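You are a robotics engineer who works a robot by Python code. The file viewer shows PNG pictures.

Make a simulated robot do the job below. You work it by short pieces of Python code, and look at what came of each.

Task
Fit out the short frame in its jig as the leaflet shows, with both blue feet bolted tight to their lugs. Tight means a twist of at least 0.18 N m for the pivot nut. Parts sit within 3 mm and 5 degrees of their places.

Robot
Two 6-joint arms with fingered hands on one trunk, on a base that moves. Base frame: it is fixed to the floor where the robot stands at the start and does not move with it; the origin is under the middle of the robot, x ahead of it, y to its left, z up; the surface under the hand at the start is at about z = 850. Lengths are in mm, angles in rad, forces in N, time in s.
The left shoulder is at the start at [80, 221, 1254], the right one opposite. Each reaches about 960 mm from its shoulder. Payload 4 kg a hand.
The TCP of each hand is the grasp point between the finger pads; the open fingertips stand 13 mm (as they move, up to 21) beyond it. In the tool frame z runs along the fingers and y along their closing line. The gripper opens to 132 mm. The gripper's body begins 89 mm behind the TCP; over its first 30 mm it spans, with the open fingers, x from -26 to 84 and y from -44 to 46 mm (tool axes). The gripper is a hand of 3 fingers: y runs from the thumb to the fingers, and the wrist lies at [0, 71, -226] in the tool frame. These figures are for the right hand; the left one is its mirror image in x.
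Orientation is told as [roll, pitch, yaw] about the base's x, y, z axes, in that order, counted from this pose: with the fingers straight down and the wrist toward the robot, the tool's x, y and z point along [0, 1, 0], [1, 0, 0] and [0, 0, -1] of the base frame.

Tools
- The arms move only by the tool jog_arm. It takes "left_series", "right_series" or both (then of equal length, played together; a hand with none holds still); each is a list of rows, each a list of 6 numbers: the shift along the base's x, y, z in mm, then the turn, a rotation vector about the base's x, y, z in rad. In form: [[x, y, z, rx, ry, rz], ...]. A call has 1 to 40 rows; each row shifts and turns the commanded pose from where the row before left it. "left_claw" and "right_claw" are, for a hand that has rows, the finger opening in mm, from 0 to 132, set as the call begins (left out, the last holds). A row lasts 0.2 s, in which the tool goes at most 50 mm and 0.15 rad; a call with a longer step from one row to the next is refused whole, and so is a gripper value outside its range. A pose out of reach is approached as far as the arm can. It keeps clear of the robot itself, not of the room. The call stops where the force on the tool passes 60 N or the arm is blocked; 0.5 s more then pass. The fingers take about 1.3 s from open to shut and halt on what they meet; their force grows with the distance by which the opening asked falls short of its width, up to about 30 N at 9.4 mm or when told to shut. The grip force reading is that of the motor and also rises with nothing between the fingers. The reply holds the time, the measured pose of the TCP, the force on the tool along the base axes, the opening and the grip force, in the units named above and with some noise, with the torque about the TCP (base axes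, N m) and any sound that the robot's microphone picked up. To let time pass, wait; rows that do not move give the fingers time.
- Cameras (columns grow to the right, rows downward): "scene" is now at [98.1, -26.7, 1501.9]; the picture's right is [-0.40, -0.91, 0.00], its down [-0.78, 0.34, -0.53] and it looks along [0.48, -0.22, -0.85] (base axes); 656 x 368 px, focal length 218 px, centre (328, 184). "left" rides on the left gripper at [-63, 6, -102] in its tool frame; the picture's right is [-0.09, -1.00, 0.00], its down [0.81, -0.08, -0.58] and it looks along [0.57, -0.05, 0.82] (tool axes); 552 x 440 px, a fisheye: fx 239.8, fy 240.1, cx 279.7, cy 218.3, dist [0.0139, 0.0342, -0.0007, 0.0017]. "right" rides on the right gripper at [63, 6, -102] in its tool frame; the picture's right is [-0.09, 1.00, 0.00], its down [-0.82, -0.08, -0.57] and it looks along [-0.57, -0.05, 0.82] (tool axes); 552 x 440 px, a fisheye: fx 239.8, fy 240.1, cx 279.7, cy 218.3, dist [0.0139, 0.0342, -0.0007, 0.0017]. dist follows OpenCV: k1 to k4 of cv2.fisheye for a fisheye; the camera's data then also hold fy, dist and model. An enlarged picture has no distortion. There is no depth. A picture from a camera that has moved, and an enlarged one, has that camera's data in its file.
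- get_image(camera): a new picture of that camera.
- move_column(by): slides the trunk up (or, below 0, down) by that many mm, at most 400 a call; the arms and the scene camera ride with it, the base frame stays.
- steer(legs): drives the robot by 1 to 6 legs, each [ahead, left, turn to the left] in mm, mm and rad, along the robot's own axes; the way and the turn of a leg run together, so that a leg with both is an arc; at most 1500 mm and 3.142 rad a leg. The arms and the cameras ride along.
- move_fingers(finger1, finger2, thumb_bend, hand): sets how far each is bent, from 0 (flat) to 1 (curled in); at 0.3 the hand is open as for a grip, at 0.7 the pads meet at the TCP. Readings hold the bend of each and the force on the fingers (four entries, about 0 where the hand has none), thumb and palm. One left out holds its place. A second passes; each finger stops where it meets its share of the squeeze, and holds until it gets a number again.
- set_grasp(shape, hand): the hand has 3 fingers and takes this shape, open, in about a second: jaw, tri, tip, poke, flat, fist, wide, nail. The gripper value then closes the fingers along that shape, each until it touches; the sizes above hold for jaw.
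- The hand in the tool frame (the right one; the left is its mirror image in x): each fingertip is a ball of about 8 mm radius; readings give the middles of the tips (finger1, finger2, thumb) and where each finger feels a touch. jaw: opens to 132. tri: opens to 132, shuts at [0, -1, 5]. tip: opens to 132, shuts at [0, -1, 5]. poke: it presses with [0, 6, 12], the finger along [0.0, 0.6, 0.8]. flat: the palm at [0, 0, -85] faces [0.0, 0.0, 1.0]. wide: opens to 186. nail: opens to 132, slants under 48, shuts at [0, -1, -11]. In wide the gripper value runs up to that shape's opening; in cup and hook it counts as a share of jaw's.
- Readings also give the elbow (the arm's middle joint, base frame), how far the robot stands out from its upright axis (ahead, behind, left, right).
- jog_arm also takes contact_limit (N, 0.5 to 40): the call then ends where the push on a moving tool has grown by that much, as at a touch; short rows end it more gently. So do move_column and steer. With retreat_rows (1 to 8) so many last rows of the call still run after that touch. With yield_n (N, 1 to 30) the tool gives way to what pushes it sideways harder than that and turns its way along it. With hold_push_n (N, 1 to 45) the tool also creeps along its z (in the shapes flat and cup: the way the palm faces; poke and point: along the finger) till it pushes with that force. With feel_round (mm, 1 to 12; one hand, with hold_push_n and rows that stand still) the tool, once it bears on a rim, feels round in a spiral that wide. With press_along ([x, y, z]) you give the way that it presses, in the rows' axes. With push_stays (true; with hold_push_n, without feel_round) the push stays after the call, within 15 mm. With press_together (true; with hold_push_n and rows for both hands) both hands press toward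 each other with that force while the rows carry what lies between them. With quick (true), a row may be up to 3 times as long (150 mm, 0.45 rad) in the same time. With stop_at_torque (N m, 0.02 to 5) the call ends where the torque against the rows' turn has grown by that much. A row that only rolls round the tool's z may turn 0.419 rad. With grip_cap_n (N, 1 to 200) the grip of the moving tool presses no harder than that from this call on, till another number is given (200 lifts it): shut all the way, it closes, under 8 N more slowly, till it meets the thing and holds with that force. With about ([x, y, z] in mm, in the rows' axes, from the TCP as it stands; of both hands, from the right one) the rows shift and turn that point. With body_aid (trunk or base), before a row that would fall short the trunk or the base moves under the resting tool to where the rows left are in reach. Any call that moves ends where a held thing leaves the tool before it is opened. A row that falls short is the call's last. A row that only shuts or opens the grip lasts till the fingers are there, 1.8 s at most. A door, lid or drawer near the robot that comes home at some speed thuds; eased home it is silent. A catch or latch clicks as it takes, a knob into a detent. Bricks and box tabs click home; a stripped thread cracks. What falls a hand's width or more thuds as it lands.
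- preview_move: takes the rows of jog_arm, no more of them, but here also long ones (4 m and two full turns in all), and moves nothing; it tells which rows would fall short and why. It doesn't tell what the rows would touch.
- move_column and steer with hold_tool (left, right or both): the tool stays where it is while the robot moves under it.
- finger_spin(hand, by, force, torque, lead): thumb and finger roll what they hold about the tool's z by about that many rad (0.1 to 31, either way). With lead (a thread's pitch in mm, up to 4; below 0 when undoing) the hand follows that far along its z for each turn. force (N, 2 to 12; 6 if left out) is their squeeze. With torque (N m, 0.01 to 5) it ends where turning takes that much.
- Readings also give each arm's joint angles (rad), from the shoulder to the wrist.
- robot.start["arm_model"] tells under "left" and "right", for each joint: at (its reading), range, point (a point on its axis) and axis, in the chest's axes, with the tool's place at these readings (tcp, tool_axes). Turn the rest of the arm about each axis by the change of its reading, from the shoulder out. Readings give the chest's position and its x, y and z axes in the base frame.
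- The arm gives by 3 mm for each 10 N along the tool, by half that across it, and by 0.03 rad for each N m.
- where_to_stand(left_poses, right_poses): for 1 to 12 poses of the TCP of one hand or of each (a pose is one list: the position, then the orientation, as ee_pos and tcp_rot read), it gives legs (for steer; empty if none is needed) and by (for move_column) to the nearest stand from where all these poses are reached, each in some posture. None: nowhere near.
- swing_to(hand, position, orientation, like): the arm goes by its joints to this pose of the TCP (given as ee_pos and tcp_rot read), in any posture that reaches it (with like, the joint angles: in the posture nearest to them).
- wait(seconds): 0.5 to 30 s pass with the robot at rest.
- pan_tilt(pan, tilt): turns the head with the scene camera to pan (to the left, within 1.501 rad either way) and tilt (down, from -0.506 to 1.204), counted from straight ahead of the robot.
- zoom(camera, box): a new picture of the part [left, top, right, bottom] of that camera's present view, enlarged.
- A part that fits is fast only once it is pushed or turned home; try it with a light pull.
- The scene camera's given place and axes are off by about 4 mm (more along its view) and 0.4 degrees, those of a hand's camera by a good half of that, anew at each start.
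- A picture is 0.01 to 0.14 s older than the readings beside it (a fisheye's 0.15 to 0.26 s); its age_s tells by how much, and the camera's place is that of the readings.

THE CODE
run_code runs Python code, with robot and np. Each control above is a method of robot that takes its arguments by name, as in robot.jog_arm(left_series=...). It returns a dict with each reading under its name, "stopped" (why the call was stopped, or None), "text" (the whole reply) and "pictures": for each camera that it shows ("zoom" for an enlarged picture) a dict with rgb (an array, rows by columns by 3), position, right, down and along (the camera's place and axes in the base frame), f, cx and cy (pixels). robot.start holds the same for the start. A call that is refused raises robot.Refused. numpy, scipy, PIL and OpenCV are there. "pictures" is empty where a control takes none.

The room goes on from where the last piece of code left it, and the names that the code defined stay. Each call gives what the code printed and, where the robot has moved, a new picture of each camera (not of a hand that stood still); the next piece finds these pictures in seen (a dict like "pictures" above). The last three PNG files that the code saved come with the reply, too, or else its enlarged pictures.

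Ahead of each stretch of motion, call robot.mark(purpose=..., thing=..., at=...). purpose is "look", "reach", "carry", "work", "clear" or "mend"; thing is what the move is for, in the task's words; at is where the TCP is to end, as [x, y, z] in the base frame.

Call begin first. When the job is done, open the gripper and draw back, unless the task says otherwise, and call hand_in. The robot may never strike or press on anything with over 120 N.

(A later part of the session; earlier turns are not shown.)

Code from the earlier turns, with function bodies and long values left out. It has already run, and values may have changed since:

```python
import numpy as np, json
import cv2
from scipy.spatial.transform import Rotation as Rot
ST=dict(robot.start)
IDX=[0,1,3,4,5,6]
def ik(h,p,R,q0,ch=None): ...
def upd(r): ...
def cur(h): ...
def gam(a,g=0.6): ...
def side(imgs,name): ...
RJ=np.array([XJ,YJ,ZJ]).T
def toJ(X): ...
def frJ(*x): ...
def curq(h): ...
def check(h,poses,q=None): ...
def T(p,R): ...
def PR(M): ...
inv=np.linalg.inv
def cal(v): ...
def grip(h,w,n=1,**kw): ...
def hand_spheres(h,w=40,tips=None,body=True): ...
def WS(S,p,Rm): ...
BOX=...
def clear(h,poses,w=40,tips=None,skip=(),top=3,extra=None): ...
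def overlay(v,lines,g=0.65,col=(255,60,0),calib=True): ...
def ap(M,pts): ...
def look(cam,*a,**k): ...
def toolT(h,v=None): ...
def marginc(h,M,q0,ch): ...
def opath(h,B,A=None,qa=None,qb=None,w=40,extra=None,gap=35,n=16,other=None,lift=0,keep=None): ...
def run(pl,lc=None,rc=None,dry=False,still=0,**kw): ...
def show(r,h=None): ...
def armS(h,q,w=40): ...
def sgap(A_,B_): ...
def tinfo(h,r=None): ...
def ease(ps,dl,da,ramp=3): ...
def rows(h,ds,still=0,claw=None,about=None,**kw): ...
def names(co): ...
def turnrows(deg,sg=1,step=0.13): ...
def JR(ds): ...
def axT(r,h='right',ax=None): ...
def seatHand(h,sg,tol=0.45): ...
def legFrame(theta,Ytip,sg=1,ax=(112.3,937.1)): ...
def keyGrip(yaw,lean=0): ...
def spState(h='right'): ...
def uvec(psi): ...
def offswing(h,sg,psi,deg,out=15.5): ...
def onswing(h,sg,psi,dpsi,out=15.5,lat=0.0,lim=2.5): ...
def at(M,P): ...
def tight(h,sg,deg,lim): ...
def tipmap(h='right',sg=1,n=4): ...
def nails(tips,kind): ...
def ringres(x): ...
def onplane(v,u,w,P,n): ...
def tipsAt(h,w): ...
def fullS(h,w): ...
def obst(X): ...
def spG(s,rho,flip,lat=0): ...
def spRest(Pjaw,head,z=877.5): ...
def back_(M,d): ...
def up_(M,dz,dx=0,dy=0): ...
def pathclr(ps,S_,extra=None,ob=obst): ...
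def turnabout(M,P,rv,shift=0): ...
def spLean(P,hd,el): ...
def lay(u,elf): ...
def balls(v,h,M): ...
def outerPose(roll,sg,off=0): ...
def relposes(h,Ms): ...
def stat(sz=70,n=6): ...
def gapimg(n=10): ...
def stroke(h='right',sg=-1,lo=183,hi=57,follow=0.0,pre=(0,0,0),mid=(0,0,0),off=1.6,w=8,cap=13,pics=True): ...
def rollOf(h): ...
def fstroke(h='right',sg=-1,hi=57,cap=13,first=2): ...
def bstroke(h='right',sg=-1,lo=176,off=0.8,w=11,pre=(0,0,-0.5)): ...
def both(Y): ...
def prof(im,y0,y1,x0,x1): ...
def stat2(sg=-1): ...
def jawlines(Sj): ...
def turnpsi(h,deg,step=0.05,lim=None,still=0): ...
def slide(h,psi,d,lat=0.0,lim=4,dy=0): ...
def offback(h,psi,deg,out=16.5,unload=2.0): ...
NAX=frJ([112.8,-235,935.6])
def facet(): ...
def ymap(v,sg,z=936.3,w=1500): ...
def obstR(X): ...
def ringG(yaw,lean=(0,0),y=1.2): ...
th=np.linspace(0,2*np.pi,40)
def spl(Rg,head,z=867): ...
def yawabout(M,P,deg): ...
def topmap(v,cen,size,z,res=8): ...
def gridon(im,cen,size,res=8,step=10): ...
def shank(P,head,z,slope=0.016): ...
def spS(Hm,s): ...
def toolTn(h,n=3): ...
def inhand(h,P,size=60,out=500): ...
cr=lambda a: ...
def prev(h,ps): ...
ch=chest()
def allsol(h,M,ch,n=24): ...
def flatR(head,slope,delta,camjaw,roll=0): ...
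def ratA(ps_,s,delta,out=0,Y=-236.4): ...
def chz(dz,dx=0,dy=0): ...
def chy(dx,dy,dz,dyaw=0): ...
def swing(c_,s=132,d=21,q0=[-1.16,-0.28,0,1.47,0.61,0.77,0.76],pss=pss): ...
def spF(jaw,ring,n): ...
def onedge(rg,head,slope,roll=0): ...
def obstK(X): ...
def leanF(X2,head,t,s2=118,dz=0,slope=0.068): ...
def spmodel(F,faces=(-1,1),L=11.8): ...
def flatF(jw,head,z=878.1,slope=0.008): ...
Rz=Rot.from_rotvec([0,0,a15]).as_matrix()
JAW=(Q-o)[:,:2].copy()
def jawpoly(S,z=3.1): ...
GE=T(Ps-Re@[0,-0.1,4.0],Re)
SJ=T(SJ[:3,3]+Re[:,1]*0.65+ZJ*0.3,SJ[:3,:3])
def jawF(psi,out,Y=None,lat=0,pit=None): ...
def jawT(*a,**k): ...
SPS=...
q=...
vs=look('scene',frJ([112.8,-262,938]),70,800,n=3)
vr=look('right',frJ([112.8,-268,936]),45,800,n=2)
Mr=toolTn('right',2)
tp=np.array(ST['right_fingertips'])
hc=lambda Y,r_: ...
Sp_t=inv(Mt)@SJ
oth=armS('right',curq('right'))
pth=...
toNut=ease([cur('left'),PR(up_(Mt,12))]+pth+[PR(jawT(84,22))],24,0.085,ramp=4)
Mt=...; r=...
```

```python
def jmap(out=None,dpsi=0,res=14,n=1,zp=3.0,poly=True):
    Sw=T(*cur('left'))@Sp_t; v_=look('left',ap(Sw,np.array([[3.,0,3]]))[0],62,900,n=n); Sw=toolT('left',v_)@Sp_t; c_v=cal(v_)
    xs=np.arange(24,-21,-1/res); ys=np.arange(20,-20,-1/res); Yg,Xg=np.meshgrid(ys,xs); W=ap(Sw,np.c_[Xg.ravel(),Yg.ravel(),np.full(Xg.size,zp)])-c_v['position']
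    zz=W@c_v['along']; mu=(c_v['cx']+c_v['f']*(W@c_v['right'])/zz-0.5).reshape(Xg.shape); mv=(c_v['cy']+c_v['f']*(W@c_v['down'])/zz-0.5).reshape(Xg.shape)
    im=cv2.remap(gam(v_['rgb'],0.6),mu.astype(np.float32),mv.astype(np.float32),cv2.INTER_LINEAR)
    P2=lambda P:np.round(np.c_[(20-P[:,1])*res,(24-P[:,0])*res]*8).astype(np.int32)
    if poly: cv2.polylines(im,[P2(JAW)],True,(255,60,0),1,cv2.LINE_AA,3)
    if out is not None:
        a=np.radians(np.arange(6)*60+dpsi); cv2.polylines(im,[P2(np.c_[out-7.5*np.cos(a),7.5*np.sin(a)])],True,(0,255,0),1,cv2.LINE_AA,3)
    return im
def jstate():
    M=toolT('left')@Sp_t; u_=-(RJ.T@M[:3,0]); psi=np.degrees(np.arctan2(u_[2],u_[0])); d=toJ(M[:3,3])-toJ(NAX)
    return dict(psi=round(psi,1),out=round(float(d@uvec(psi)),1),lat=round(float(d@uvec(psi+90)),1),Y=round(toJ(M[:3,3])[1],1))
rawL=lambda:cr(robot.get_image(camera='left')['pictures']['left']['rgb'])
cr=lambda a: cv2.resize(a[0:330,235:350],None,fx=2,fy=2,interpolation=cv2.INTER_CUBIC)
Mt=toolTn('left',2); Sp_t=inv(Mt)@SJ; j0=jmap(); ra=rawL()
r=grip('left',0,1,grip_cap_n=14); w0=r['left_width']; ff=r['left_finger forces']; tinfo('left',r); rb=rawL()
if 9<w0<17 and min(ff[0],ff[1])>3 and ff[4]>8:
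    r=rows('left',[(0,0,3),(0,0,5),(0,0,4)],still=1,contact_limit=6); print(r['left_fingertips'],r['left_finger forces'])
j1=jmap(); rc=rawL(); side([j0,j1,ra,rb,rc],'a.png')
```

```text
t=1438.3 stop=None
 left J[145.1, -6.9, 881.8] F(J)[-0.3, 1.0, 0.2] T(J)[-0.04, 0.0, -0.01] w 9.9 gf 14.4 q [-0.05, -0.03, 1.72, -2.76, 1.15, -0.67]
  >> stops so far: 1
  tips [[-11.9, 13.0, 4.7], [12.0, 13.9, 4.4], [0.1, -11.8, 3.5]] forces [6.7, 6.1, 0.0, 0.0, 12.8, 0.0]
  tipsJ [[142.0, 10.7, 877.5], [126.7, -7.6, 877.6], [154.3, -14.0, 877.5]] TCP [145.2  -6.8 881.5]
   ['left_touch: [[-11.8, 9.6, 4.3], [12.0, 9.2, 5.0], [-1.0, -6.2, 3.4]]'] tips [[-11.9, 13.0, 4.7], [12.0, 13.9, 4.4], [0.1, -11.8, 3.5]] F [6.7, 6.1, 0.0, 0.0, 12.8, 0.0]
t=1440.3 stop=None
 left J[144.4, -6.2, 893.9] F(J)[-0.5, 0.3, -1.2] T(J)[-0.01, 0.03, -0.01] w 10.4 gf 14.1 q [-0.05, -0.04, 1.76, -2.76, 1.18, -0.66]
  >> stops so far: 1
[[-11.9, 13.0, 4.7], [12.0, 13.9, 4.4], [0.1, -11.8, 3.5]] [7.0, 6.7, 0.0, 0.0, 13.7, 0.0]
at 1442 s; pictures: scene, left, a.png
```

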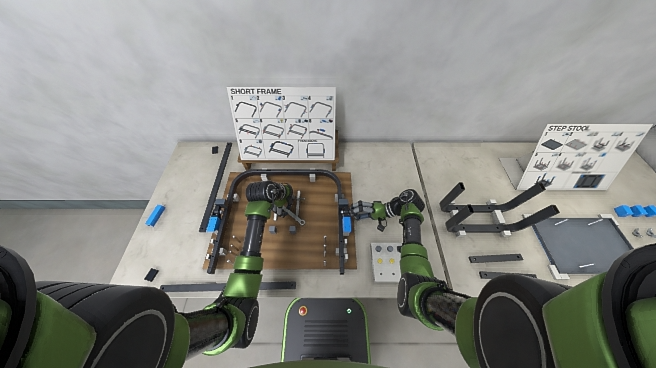

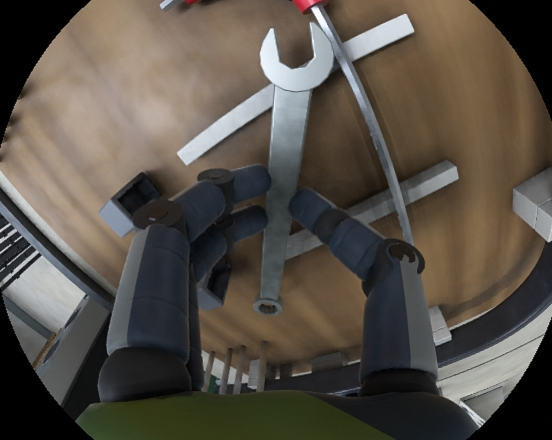

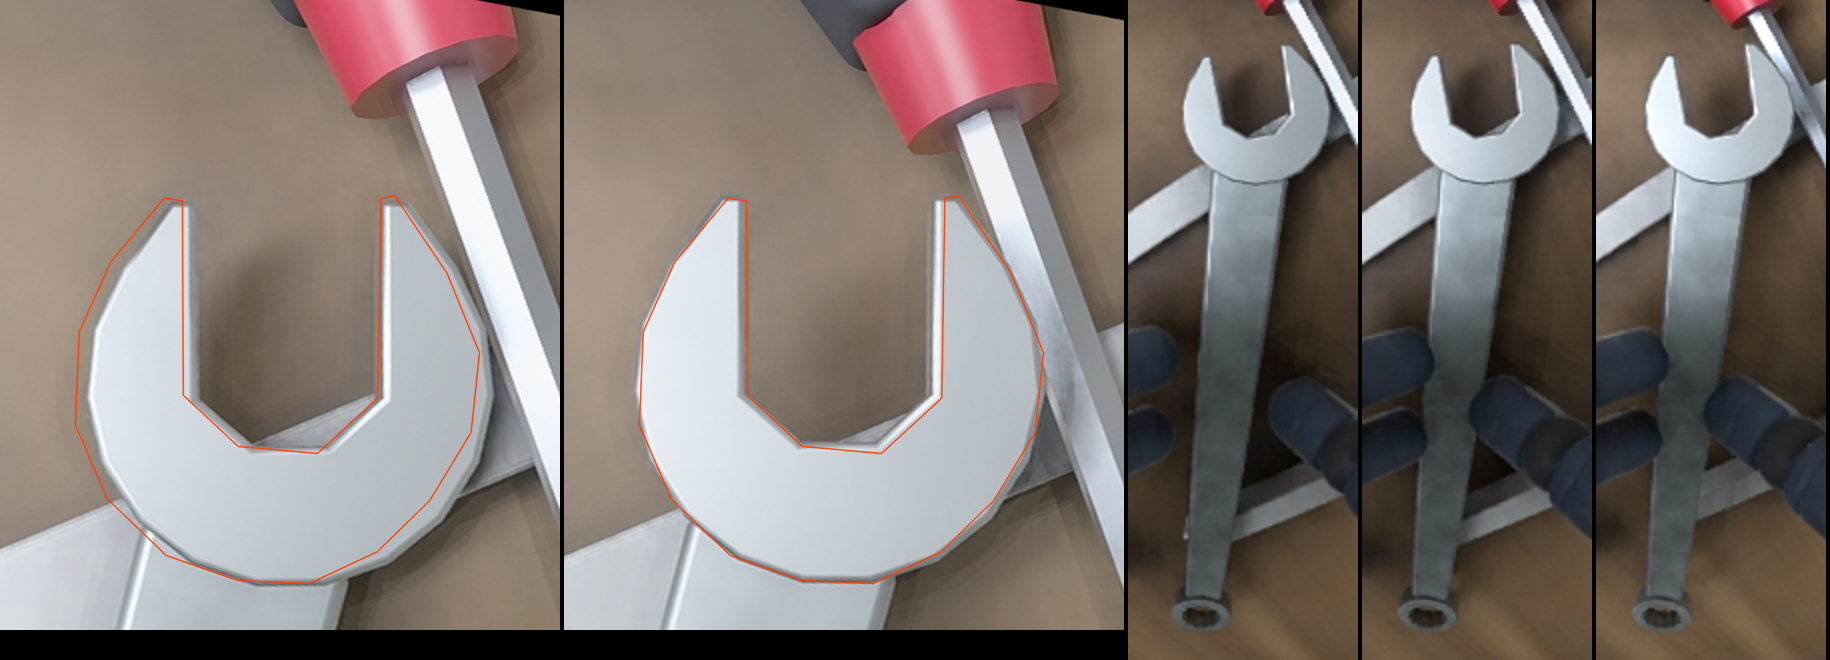

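```python
robot.mark(purpose='carry',thing='spanner',at=jawT(84,17)[:3,3].round().tolist())
pth=opath('left',PR(jawT(84,34)),A=PR(up_(T(*cur('left')),18)),qb=[-0.2,-0.17,0,1.52,-1.4,0.77,-0.33],w=12,extra=SPS,gap=30,other=oth)
toNut=ease([cur('left')]+pth+[PR(jawT(84,19))],24,0.085,ramp=4)
r=run({'left':toNut},still=1); print(r['left_fingertips'],r['left_finger forces'],'R',(RJ.T@r['right_contact_force']).round(1)); js=jstate(); print(js)
j2=jmap(js['out']); vs=look('scene',frJ([112.8,-238,950]),60,630,n=1)
side([j2,rawL(),overlay(vs,jawpoly(toolT('left')@Sp_t,3.3)+jawpoly(toolT('left')@Sp_t,-3.3))],'a.png')
```

```text
left: 25 rows, ik err 0.0000, margins [1.7  0.28 0.63 0.1  0.78 2.34], end q [-0.16 -0.12  0.    1.57 -1.37  0.78 -0.38], elbow zmin 1109
t=1449.2 stop=None
 left J[105.8, -236.5, 1027.4] F(J)[-0.5, 0.0, -0.9] T(J)[-0.05, -0.01, -0.01] w 10.4 gf 14.2 q [-0.17, -0.13, 1.58, -1.37, 0.78, -0.38]
  >> stops so far: 1
  left J [ 105.8 -236.5 1027.4]  miss(J) [ 0.8 -1.4  0.6] rot miss [0. 3. 1.]
[[-11.3, 12.0, 4.4], [12.4, 12.5, 4.8], [-0.2, -13.3, 3.9]] [6.3, 6.3, 0.0, 0.0, 12.5, 0.0] R [ -0.3 -11.4  -1.2]
{'psi': np.float64(83.8), 'out': 19.5, 'lat': -0.3, 'Y': np.float64(-236.2)}
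at 1452 s; pictures: scene, left, a.png
```

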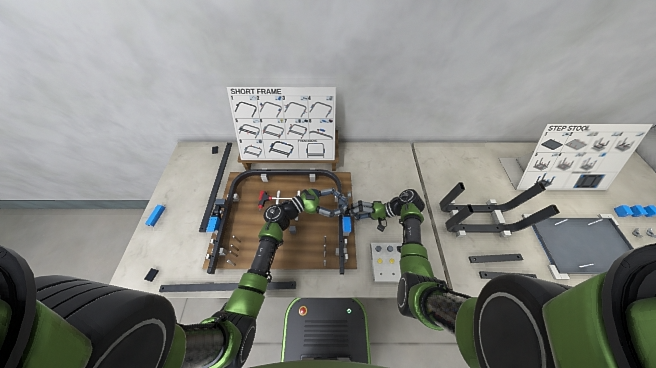

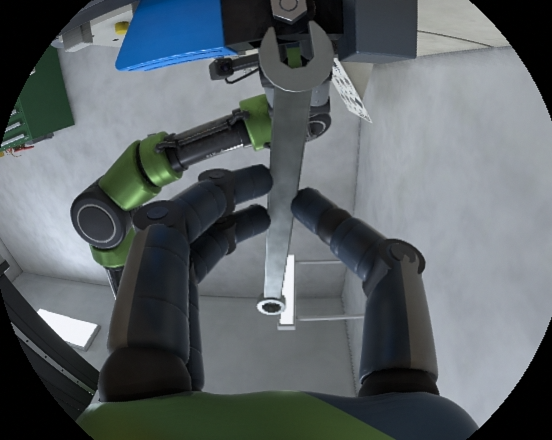

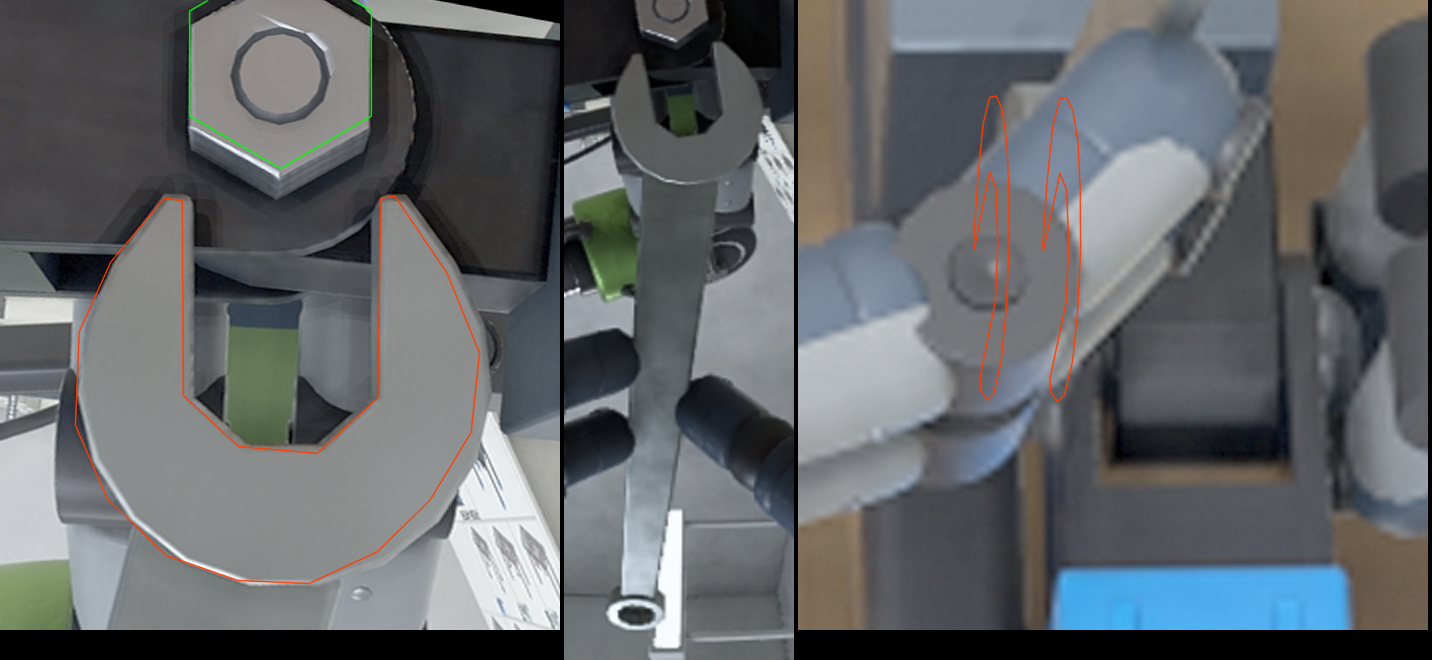

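```python
robot.mark(purpose='work',thing='right pivot nut',at=jawT(124,0)[:3,3].round().tolist())
def rep(r,tag):
    upd(r); t_,F=axT(r,'left'); print('%s t=%.1f stop=%s T=%.2f F=%s w=%.1f ff=%s R=%s'%(tag,r['time_s'],bool(r['stopped']),t_,F,r['left_width'],[r['left_finger forces'][i] for i in(0,1,4)],(RJ.T@r['right_contact_force']).round(0)),jstate())
    if 'heard' in r['text'] or 'left the tool' in r['text']: print(r['text'][-300:])
    return t_
def on(psi,d,lat=0,dy=0,lim=4):
    rw=[tuple(uvec(psi+90)*lat+[0,dy,0]-uvec(psi)*1.0)]+[tuple(-uvec(psi)*(d-1)/4)]*4+[(0,0,0)]
    r=robot.jog_arm(left_series=JR(rw),contact_limit=lim); rep(r,'on'); return r
def swingto(deg,lim=6.5):
    n=max(1,int(np.ceil(np.radians(abs(deg))/0.065)))
    r=robot.jog_arm(left_series=JR([(0,0,0,0,-np.radians(deg)/n,0)]*n+[(0,0,0)]*3),about=(NAX-cur('left')[0]).round(2).tolist(),contact_limit=lim); return rep(r,'swing'),r
r=on(84,18.2,0.2,1.3); js=jstate(); ja=jmap(0); ims=[ja]
if js['out']<3.5:
    t_,r=swingto(124-js['psi']); ims.append(jmap(0))
side(ims+[rawL()],'a.png')
```

```text
on t=1453.9 stop=False T=-0.01 F=[-0.14 -1.13  1.2 ] w=10.5 ff=[6.2, 7.3, 13.5] R=[  0. -11.  -2.] {'psi': np.float64(83.9), 'out': 0.9, 'lat': -0.8, 'Y': np.float64(-233.8)}
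swing t=1458.8 stop=False T=0.02 F=[ 0.24  0.42 -0.12] w=10.8 ff=[6.2, 6.9, 13.3] R=[ -1. -11.   0.] {'psi': np.float64(124.1), 'out': 0.9, 'lat': -0.6, 'Y': np.float64(-233.7)}
at 1459 s; pictures: scene, left, a.png
```

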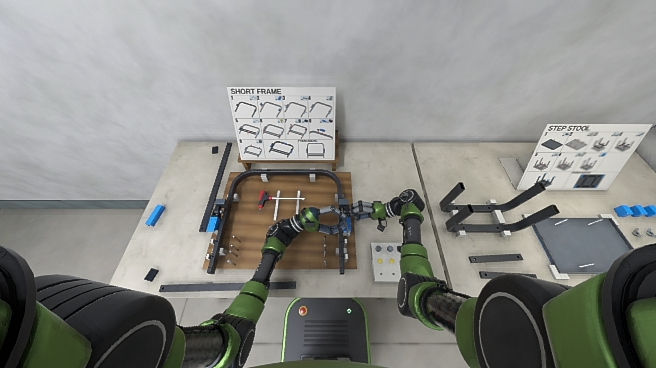

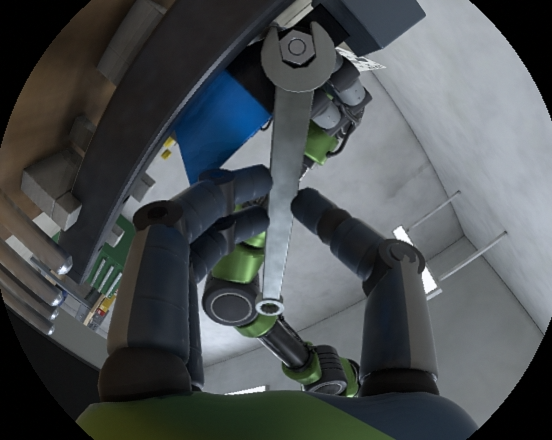

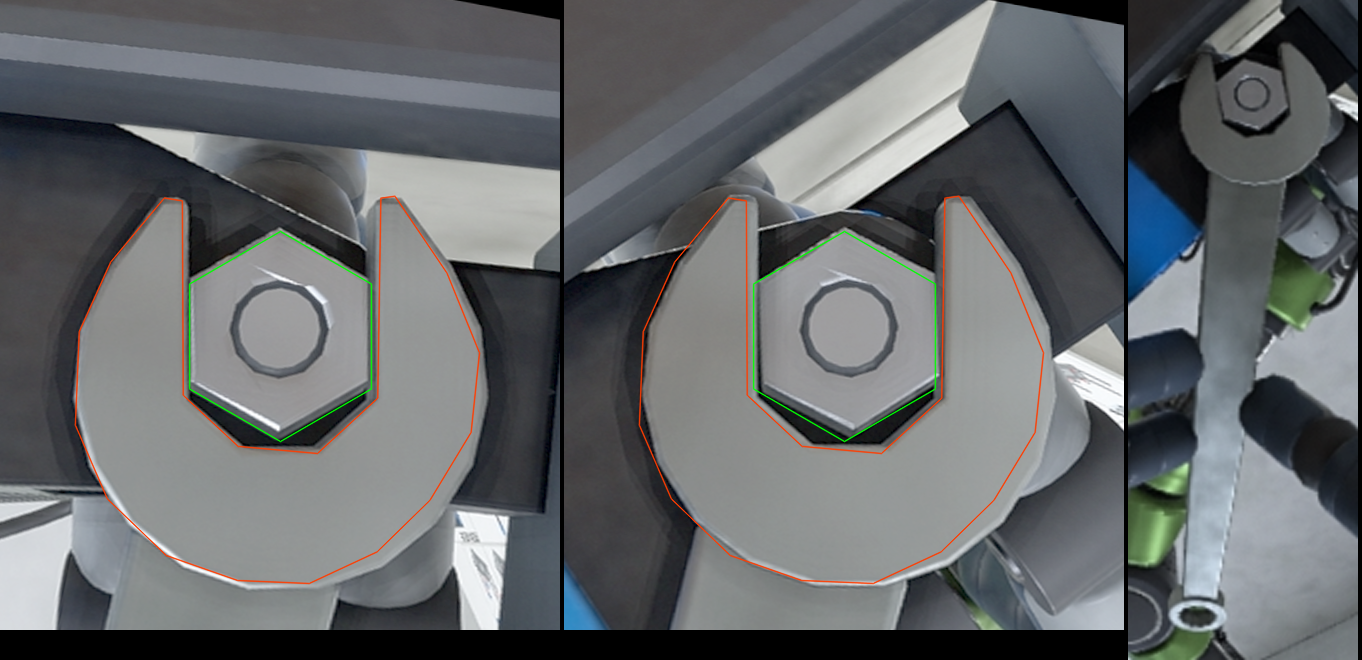

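```python
def off(psi,to,out=14.2,unload=1.5):
    u_=uvec(psi); ab=(NAX-cur('left')[0]).round(2).tolist()
    r=robot.jog_arm(left_series=JR([(0,0,0,0,np.radians(unload),0)]+[(0,0,0,0,0,0)]*(1 if unload>2 else 0)+[tuple(u_*out/3)]*3),about=ab,contact_limit=5 if unload<=2 else 9); upd(r)
    if r['stopped']: rep(r,'off'); return r
    r=robot.jog_arm(left_series=JR(turnrows(-(psi-unload-to),1,0.125)+[(0,0,0)]*1),about=(NAX-cur('left')[0]).round(2).tolist()); rep(r,'back'); return r
def phase(im,c,res=14):
    g=cv2.GaussianBlur(im[...,1].astype(np.float32),(0,0),0.8); a=np.radians(np.arange(0,360,2)); rr=np.arange(2.2,3.45,0.02)*res
    for it in range(2):
        Pp=cv2.remap(g,(c[0]+rr[None]*np.sin(a)[:,None]).astype(np.float32),(c[1]-rr[None]*np.cos(a)[:,None]).astype(np.float32),cv2.INTER_LINEAR)
        d=np.maximum(0,-np.gradient(Pp,axis=1))**3; e=(d*rr).sum(1)/d.sum(1); c=(c[0]+2*np.mean(e*np.sin(a)),c[1]-2*np.mean(e*np.cos(a)))
    return [(k,round(float(2*abs(z)),2),round(float(np.degrees(np.angle(z))/k),1)) for k in(10,12,14,16) for z in[np.mean((e-e.mean())*np.exp(1j*k*a))]],np.round(c,1)
print(phase(ims[0],(279,329)),phase(ims[1],(285,328)))
r=off(124,62.5); js=jstate(); jb=jmap(js['out']); side([jb,rawL()],'a.png')
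```

```text
([(10, 0.12, 9.8), (12, 0.08, 9.1), (14, 0.09, 10.2), (16, 0.24, 3.5)], array([278.8, 328.4])) ([(10, 0.06, 9.8), (12, 0.06, 3.2), (14, 0.07, -1.0), (16, 0.26, 11.1)], array([284.6, 327. ]))
back t=1462.8 stop=False T=-0.06 F=[-1.12  0.04 -2.2 ] w=10.9 ff=[6.3, 6.6, 13.0] R=[ -1. -12.  -1.] {'psi': np.float64(62.7), 'out': 13.2, 'lat': -0.3, 'Y': np.float64(-233.7)}
at 1465 s; pictures: scene, left, a.png
```

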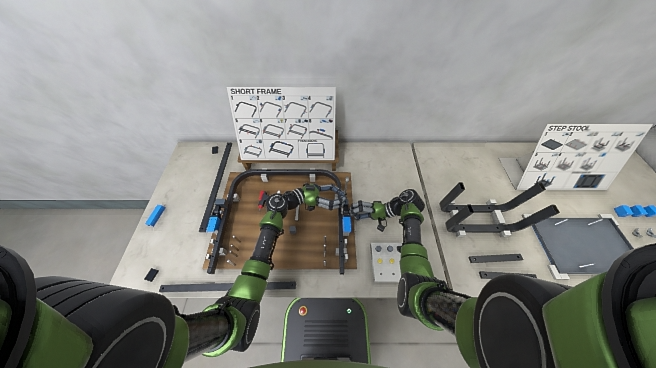

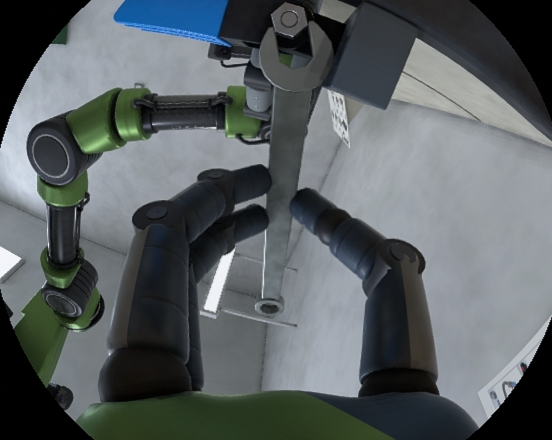

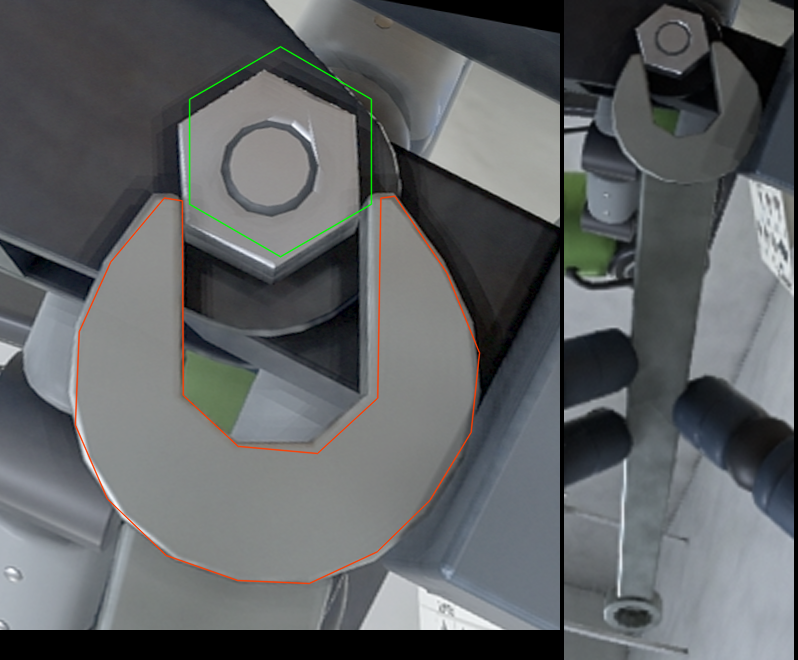

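```python
r=on(62.5,11.6,0.3,-0.6); js=jstate(); ims=[]
if js['out']<3.8:
    t_,r=swingto(124.5-js['psi']); ims.append(jmap(0)); js=jstate()
    if t_<0.3 and not r['stopped']:
        r=off(js['psi'],63,out=15.3,unload=1.5+t_*12); js=jstate(); ims.append(jmap(js['out']))
else: ims.append(jmap(js['out']))
side(ims+[rawL()],'a.png')
```

```text
on t=1468.8 stop=True T=-0.04 F=[0.03 0.51 0.9 ] w=9.5 ff=[6.7, 6.5, 13.6] R=[ -1. -12.  -2.] {'psi': np.float64(62.7), 'out': 4.3, 'lat': 0.2, 'Y': np.float64(-234.3)}
at 1471 s; pictures: scene, left, a.png
```

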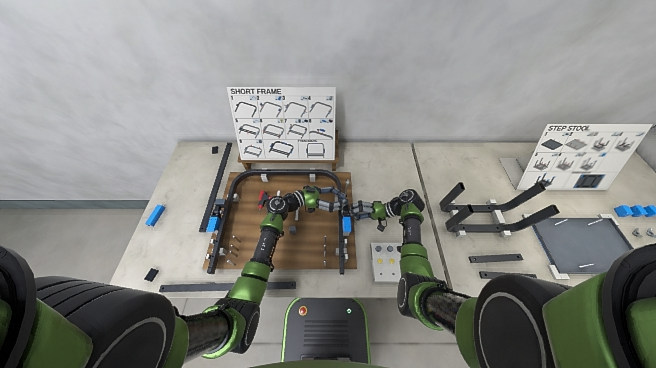

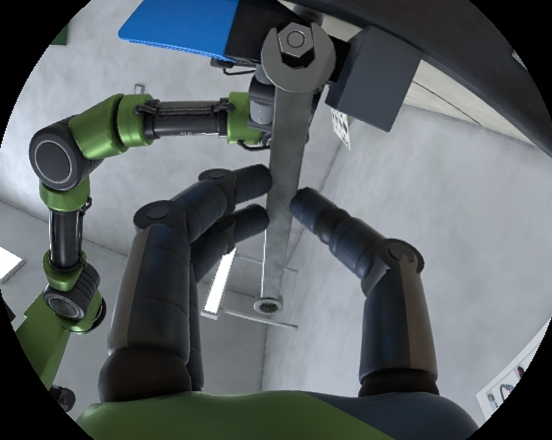

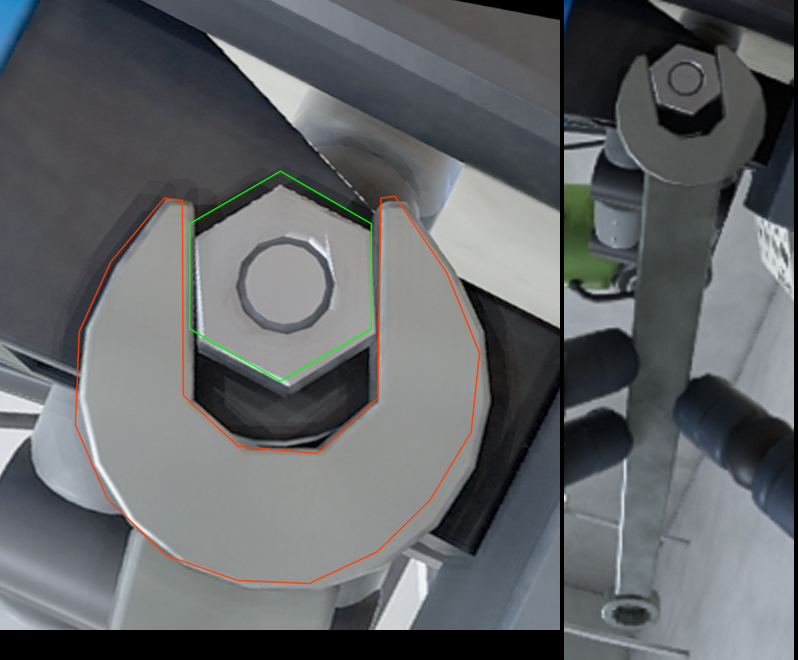

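```python
r=robot.jog_arm(left_series=JR([tuple(-uvec(62)*1.4)+(0,0.013,0)]*2+[(0,0,0)]),about=(NAX-cur('left')[0]).round(2).tolist(),contact_limit=4); rep(r,'in'); js=jstate(); ims=[]
t_,r=swingto(124.5-js['psi']); ims.append(jmap(0)); js=jstate()
if t_<0.3 and not r['stopped']:
    r=off(js['psi'],62,out=15.0-min(js['out'],3)+0.9,unload=1.5+max(0,t_)*12); js=jstate(); ims.append(jmap(js['out']))
side(ims+[rawL()],'a.png')
```

```text
in t=1473.7 stop=False T=0.07 F=[ 2.53 -0.04  4.8 ] w=9.5 ff=[6.5, 6.7, 13.6] R=[ -1. -12.  -0.] {'psi': np.float64(61.3), 'out': 2.6, 'lat': 0.8, 'Y': np.float64(-234.2)}
swing t=1478.0 stop=False T=0.10 F=[1.18 1.76 0.79] w=10.2 ff=[7.2, 6.5, 15.1] R=[ -1. -13.  -1.] {'psi': np.float64(124.5), 'out': 1.6, 'lat': -0.3, 'Y': np.float64(-233.3)}
back t=1482.3 stop=False T=0.18 F=[ 1.23 -0.83 -1.4 ] w=10.2 ff=[7.3, 5.8, 13.5] R=[ -1. -12.  -0.] {'psi': np.float64(62.0), 'out': 15.8, 'lat': 1.7, 'Y': np.float64(-233.9)}
at 1482 s; pictures: scene, left, a.png
```

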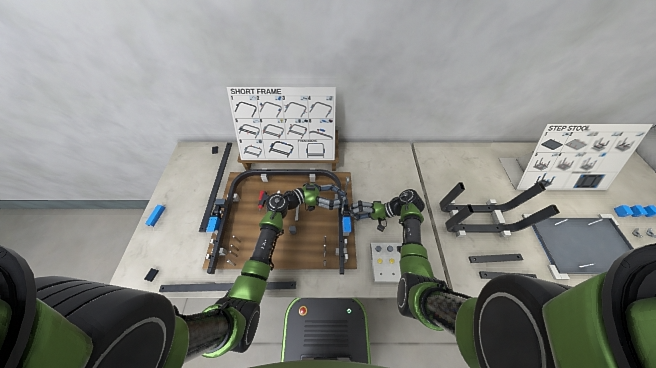

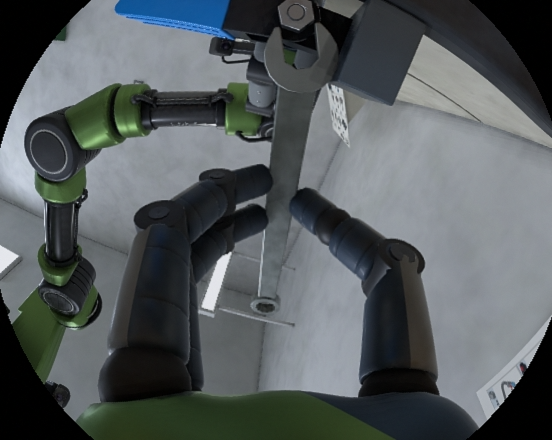

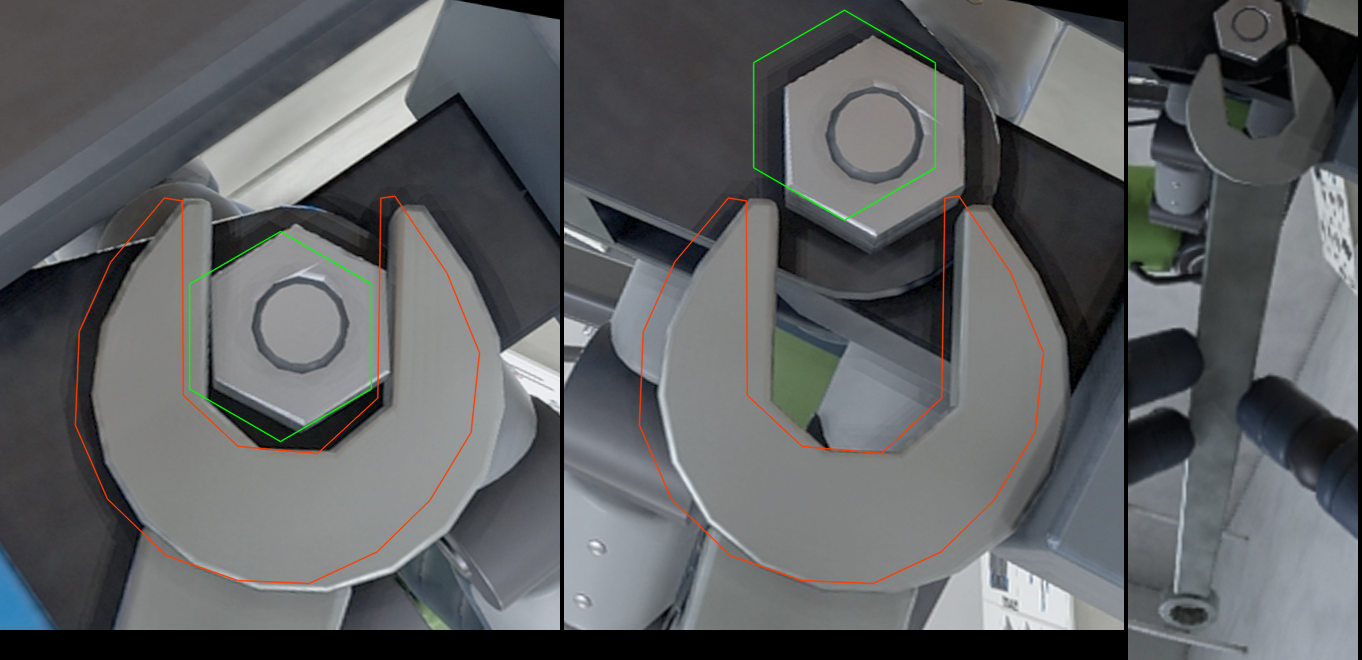

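```python
print('bolt phase',phase(ims[0],(300,326)),phase(ims[1],(310,135)))
r=on(63,14.0,-0.4,-0.5,lim=5); js=jstate(); ims2=[]
if js['out']<4.8:
    t_,r=swingto(96-js['psi'],lim=7.5)
    if not r['stopped'] and t_<0.42:
        js=jstate(); t_,r=swingto(126-js['psi'],lim=max(2.0,(0.52-t_)/0.073))
    r=robot.jog_arm(left_series=[[0]*6]*4); t_=rep(r,'hold')
ims2.append(jmap()); side(ims2+[rawL()],'a.png')
```

```text
bolt phase ([(10, 0.03, -10.0), (12, 0.02, -11.0), (14, 0.01, -9.6), (16, 0.28, -8.3)], array([300.1, 323.4])) ([(10, 0.11, -8.1), (12, 0.13, -3.0), (14, 0.06, -1.1), (16, 0.23, 6.9)], array([310.2, 133. ]))
on t=1483.6 stop=False T=-0.03 F=[0.65 0.4  2.2 ] w=10.2 ff=[7.0, 6.2, 13.7] R=[ -1. -12.   0.] {'psi': np.float64(62.1), 'out': 3.6, 'lat': 2.0, 'Y': np.float64(-234.4)}
swing t=1486.4 stop=False T=0.22 F=[1.94 1.46 2.82] w=10.4 ff=[6.4, 5.5, 14.9] R=[ -1. -12.   0.] {'psi': np.float64(96.0), 'out': 2.8, 'lat': 3.0, 'Y': np.float64(-235.1)}
swing t=1489.2 stop=True T=0.52 F=[2.98 3.58 6.17] w=11.4 ff=[6.5, 5.2, 14.2] R=[ -2. -11.   0.] {'psi': np.float64(125.9), 'out': 2.5, 'lat': 0.2, 'Y': np.float64(-232.9)}
hold t=1490.1 stop=False T=0.20 F=[1.7 0.8 1.7] w=11.4 ff=[6.6, 5.1, 14.5] R=[ -2. -13.  -1.] {'psi': np.float64(125.9), 'out': 2.4, 'lat': 0.3, 'Y': np.float64(-232.9)}
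at 1490 s; pictures: scene, left, a.png
```

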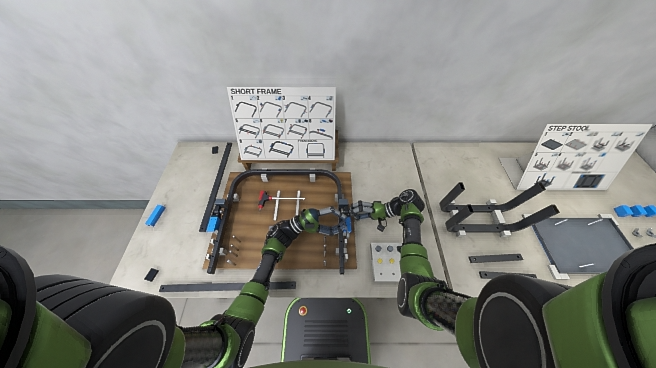

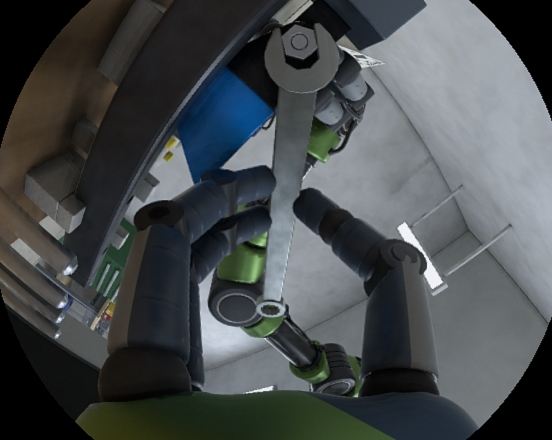

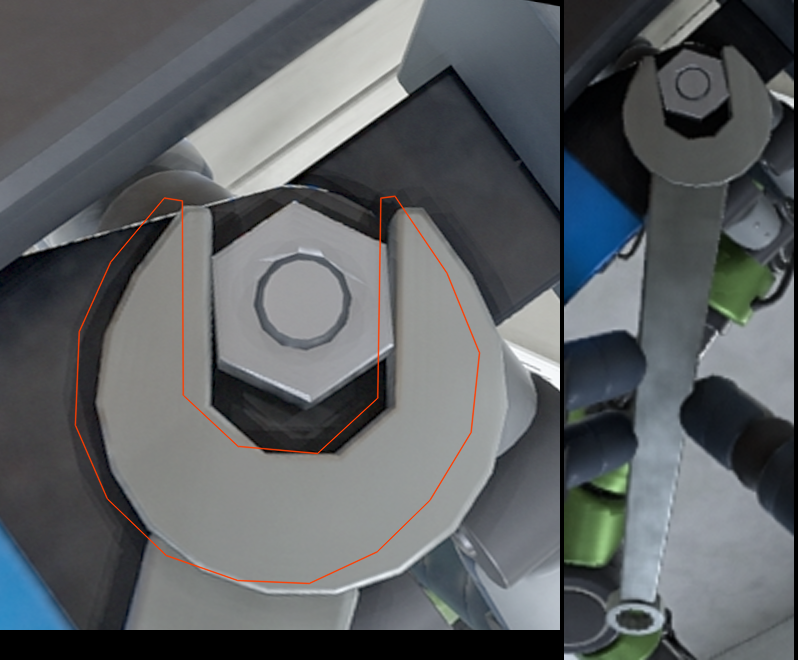

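```python
print('bolt phase',phase(ims2[0],(303,301)))
robot.mark(purpose='clear',thing='spanner',at=jawT(122,30)[:3,3].round().tolist())
u_=uvec(124); ab=(NAX-cur('left')[0]).round(2).tolist()
r=robot.jog_arm(left_series=JR([(0,0,0,0,np.radians(1.5),0)]*2+[(0,0,0,0,0,0)]+[tuple(u_*4)]*2+[tuple(u_*5+[0,1,0])]*2),about=ab,contact_limit=6); rep(r,'off')
if not r['stopped']:
    r=robot.jog_arm(left_series=JR([(-2,4,4),(-2,6,6),(-1,4,4)]),right_series=JR([(0,-4,0),(0,-10,1),(0,-8,2)])); rep(r,'clear')
j5=jmap(); side([j1,j5,rc,rawL()],'a.png')
```

```text
bolt phase ([(10, 0.02, 15.9), (12, 0.02, 7.0), (14, 0.02, 6.4), (16, 0.26, -7.8)], array([302.8, 299.5]))
off t=1492.0 stop=False T=0.01 F=[ 0.68  0.2  -0.8 ] w=11.4 ff=[7.3, 6.0, 12.8] R=[ -2. -13.  -0.] {'psi': np.float64(122.9), 'out': 21.2, 'lat': 1.4, 'Y': np.float64(-231.4)}
clear t=1494.1 stop=False T=-0.07 F=[-0.07 -0.21 -0.8 ] w=10.7 ff=[6.5, 6.3, 12.5] R=[ 1.  0. -0.] {'psi': np.float64(123.0), 'out': 35.3, 'lat': -2.1, 'Y': np.float64(-218.0)}
at 1496 s; pictures: scene, right, left, a.png
```

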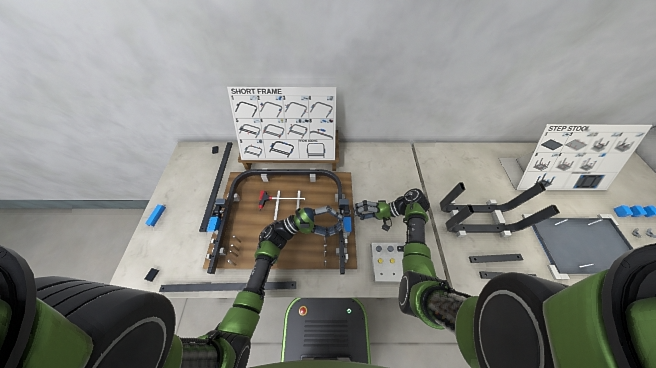

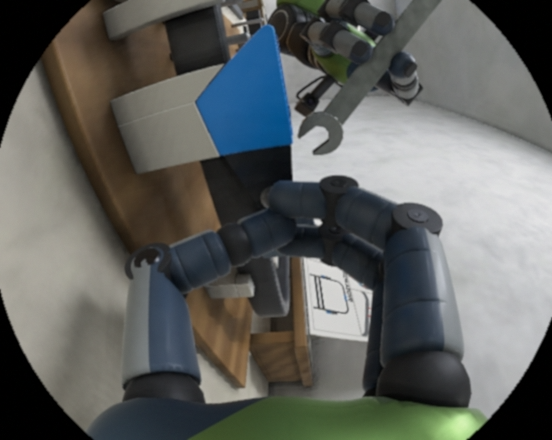

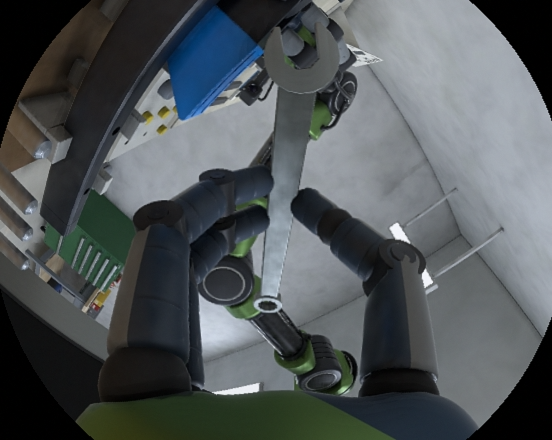

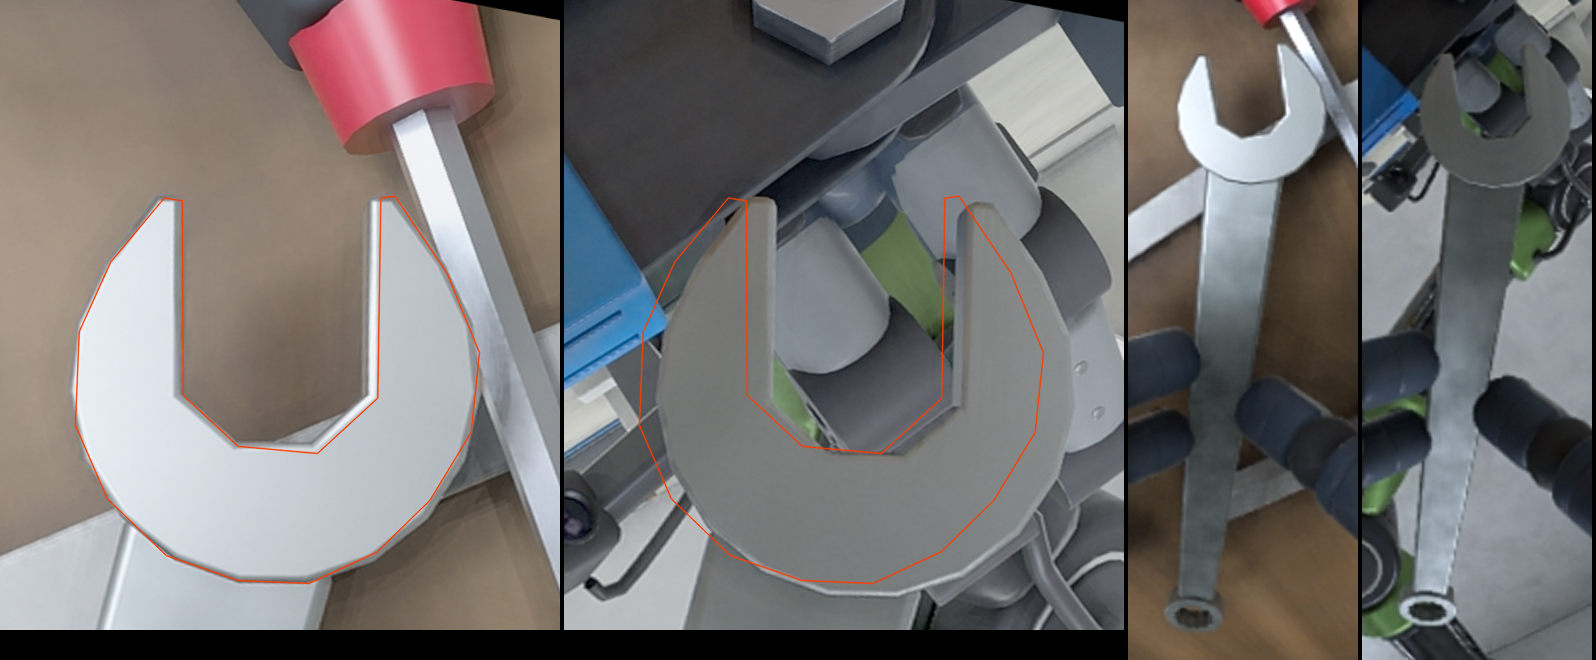

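```python
Sp_t=T(Sp_t[:3,3]+Sp_t[:3,1]*-1.7,Sp_t[:3,:3]@Rot.from_rotvec([0,0,-0.022]).as_matrix())
SH_t=Sp_t@inv(T([4.69,0.9,0],Rz))      # shank frame in the tool
def homeF(X,Yj,head,t):
    a=np.radians(head); j=np.array([np.cos(a),np.sin(a),0.]); l=np.array([-np.sin(a),np.cos(a),0]); t_=np.radians(t)
    n=np.array([0,0,np.cos(t_)])-l*np.sin(t_); z=875+7.0*np.sin(t_)+2.1*np.cos(t_); J_=np.array([X,Yj,z]); return spF(J_,J_-160*j,n)
for t in(24,28,32):
    for hd_ in(-90,-86):
        Mh=homeF(134,-78,hd_,t)@inv(SH_t); print(t,hd_,toJ(Mh[:3,3]).round(1),(RJ.T@Mh[:3,2]).round(2),marginc('left',Mh,[-0.16,-0.05,0,1.76,0.03,-1.88,0.17],ch),pathclr([PR(Mh)],fullS('left',10),ob=obstK)[0],pathclr([PR(Mh)],fullS('left',20),ob=obstK)[0])
```

```text
24 -90 [131.8  -9.6 882.6] [ 0.45 -0.   -0.9 ] (0.08, [-0.15, -0.02, 0.0, 1.72, 0.06, -1.93, 0.18]) [17.3 25.5  1.3 40.7 24.5  3.6 68.7] [18.2 26.  -1.  37.8 24.5  3.5 67.6]
24 -86 [127.1  -9.9 882.6] [ 0.44  0.03 -0.9 ] (0.08, [-0.16, -0.03, 0.0, 1.73, 0.07, -1.93, 0.27]) [17.9 24.9  1.3 44.4 28.9 -0.6 71.3] [19.1 25.2 -1.  41.6 29.  -1.  69.9]
28 -90 [131.7  -9.6 882.8] [ 0.51 -0.   -0.86] (0.15, [-0.16, -0.06, 0.0, 1.76, 0.04, -1.86, 0.19]) [17.7 25.8  1.  42.1 24.5  3.5 70.1] [18.8 26.5 -1.7 38.  24.5  3.5 68.5]
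28 -86 [126.9  -9.9 882.8] [ 0.51  0.03 -0.86] (0.15, [-0.17, -0.07, 0.0, 1.77, 0.06, -1.85, 0.27]) [18.3 25.2  1.  46.  28.9 -0.9 72.8] [19.7 25.6 -1.7 41.8 29.1 -1.1 71.1]
32 -90 [131.5  -9.6 883. ] [ 0.57 -0.   -0.82] (0.23, [-0.17, -0.1, 0.0, 1.79, 0.03, -1.78, 0.19]) [18.2 26.1  0.7 42.6 24.5  3.5 71.4] [19.4 27.  -2.3 38.2 24.4  3.5 68.6]
32 -86 [126.7  -9.9 883. ] [ 0.56  0.04 -0.82] (0.23, [-0.18, -0.11, 0.0, 1.8, 0.04, -1.77, 0.28]) [18.7 25.6  0.7 46.4 29.  -1.  74.5] [20.4 26.1 -2.3 42.  29.2 -1.2 71.2]
at 1496 s; pictures: none, as the robot has not moved
```

```python
Mh=homeF(136,-75,-90,24)@inv(SH_t); oth=armS('right',curq('right'))
SPS=np.array([np.r_[ap(SH_t,np.array([[-k,0,0]]))[0],r_] for k,r_ in [(0,14.6),(20,7.5),(40,7.5),(60,7),(100,7),(120,7),(140,6.5),(160,10.6)]])
pth=opath('left',PR(up_(Mh,45)),qb=[-0.16,-0.05,0,1.76,0.06,-1.93,0.18],w=12,extra=SPS,gap=35,other=oth)
toHome=ease(pth+[PR(up_(Mh,14))],24,0.1,ramp=3); print(len(toHome)); clear('left',toHome[2:-3],w=12,extra=SPS,top=4); print(prev('left',toHome))
q=curq('left')
for p,R_ in toHome[::2]:
    q,e=ik('left',p,R_,q); print(toJ(p).round(),'jaw',toJ(R_@SPS[0,:3]+p).round(),'ring',toJ(R_@SPS[-1,:3]+p).round(),q[IDX].round(2),'gapR %.0f'%sgap(WS(np.vstack([hand_spheres('left',12),SPS]),p,R_),oth))
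```

```text
Traceback (most recent call last):
  File "code415", line 3, in <module>
    pth=opath('left',PR(up_(Mh,45)),qb=[-0.16,-0.05,0,1.76,0.06,-1.93,0.18],w=12,extra=SPS,gap=35,other=oth)
  File "code61", line 25, in opath
    qb,e=ik(h,B[0],B[1],qb); assert e<3e-3,('goal out of reach',e,qb)
                                    ^^^^^^
AssertionError: ('goal out of reach', np.float64(0.041971699297953344), array([-0.14, -0.03,  0.  ,  1.84,  0.05, -2.01,  0.18]))
at 1496 s; pictures: none, as the robot has not moved
```

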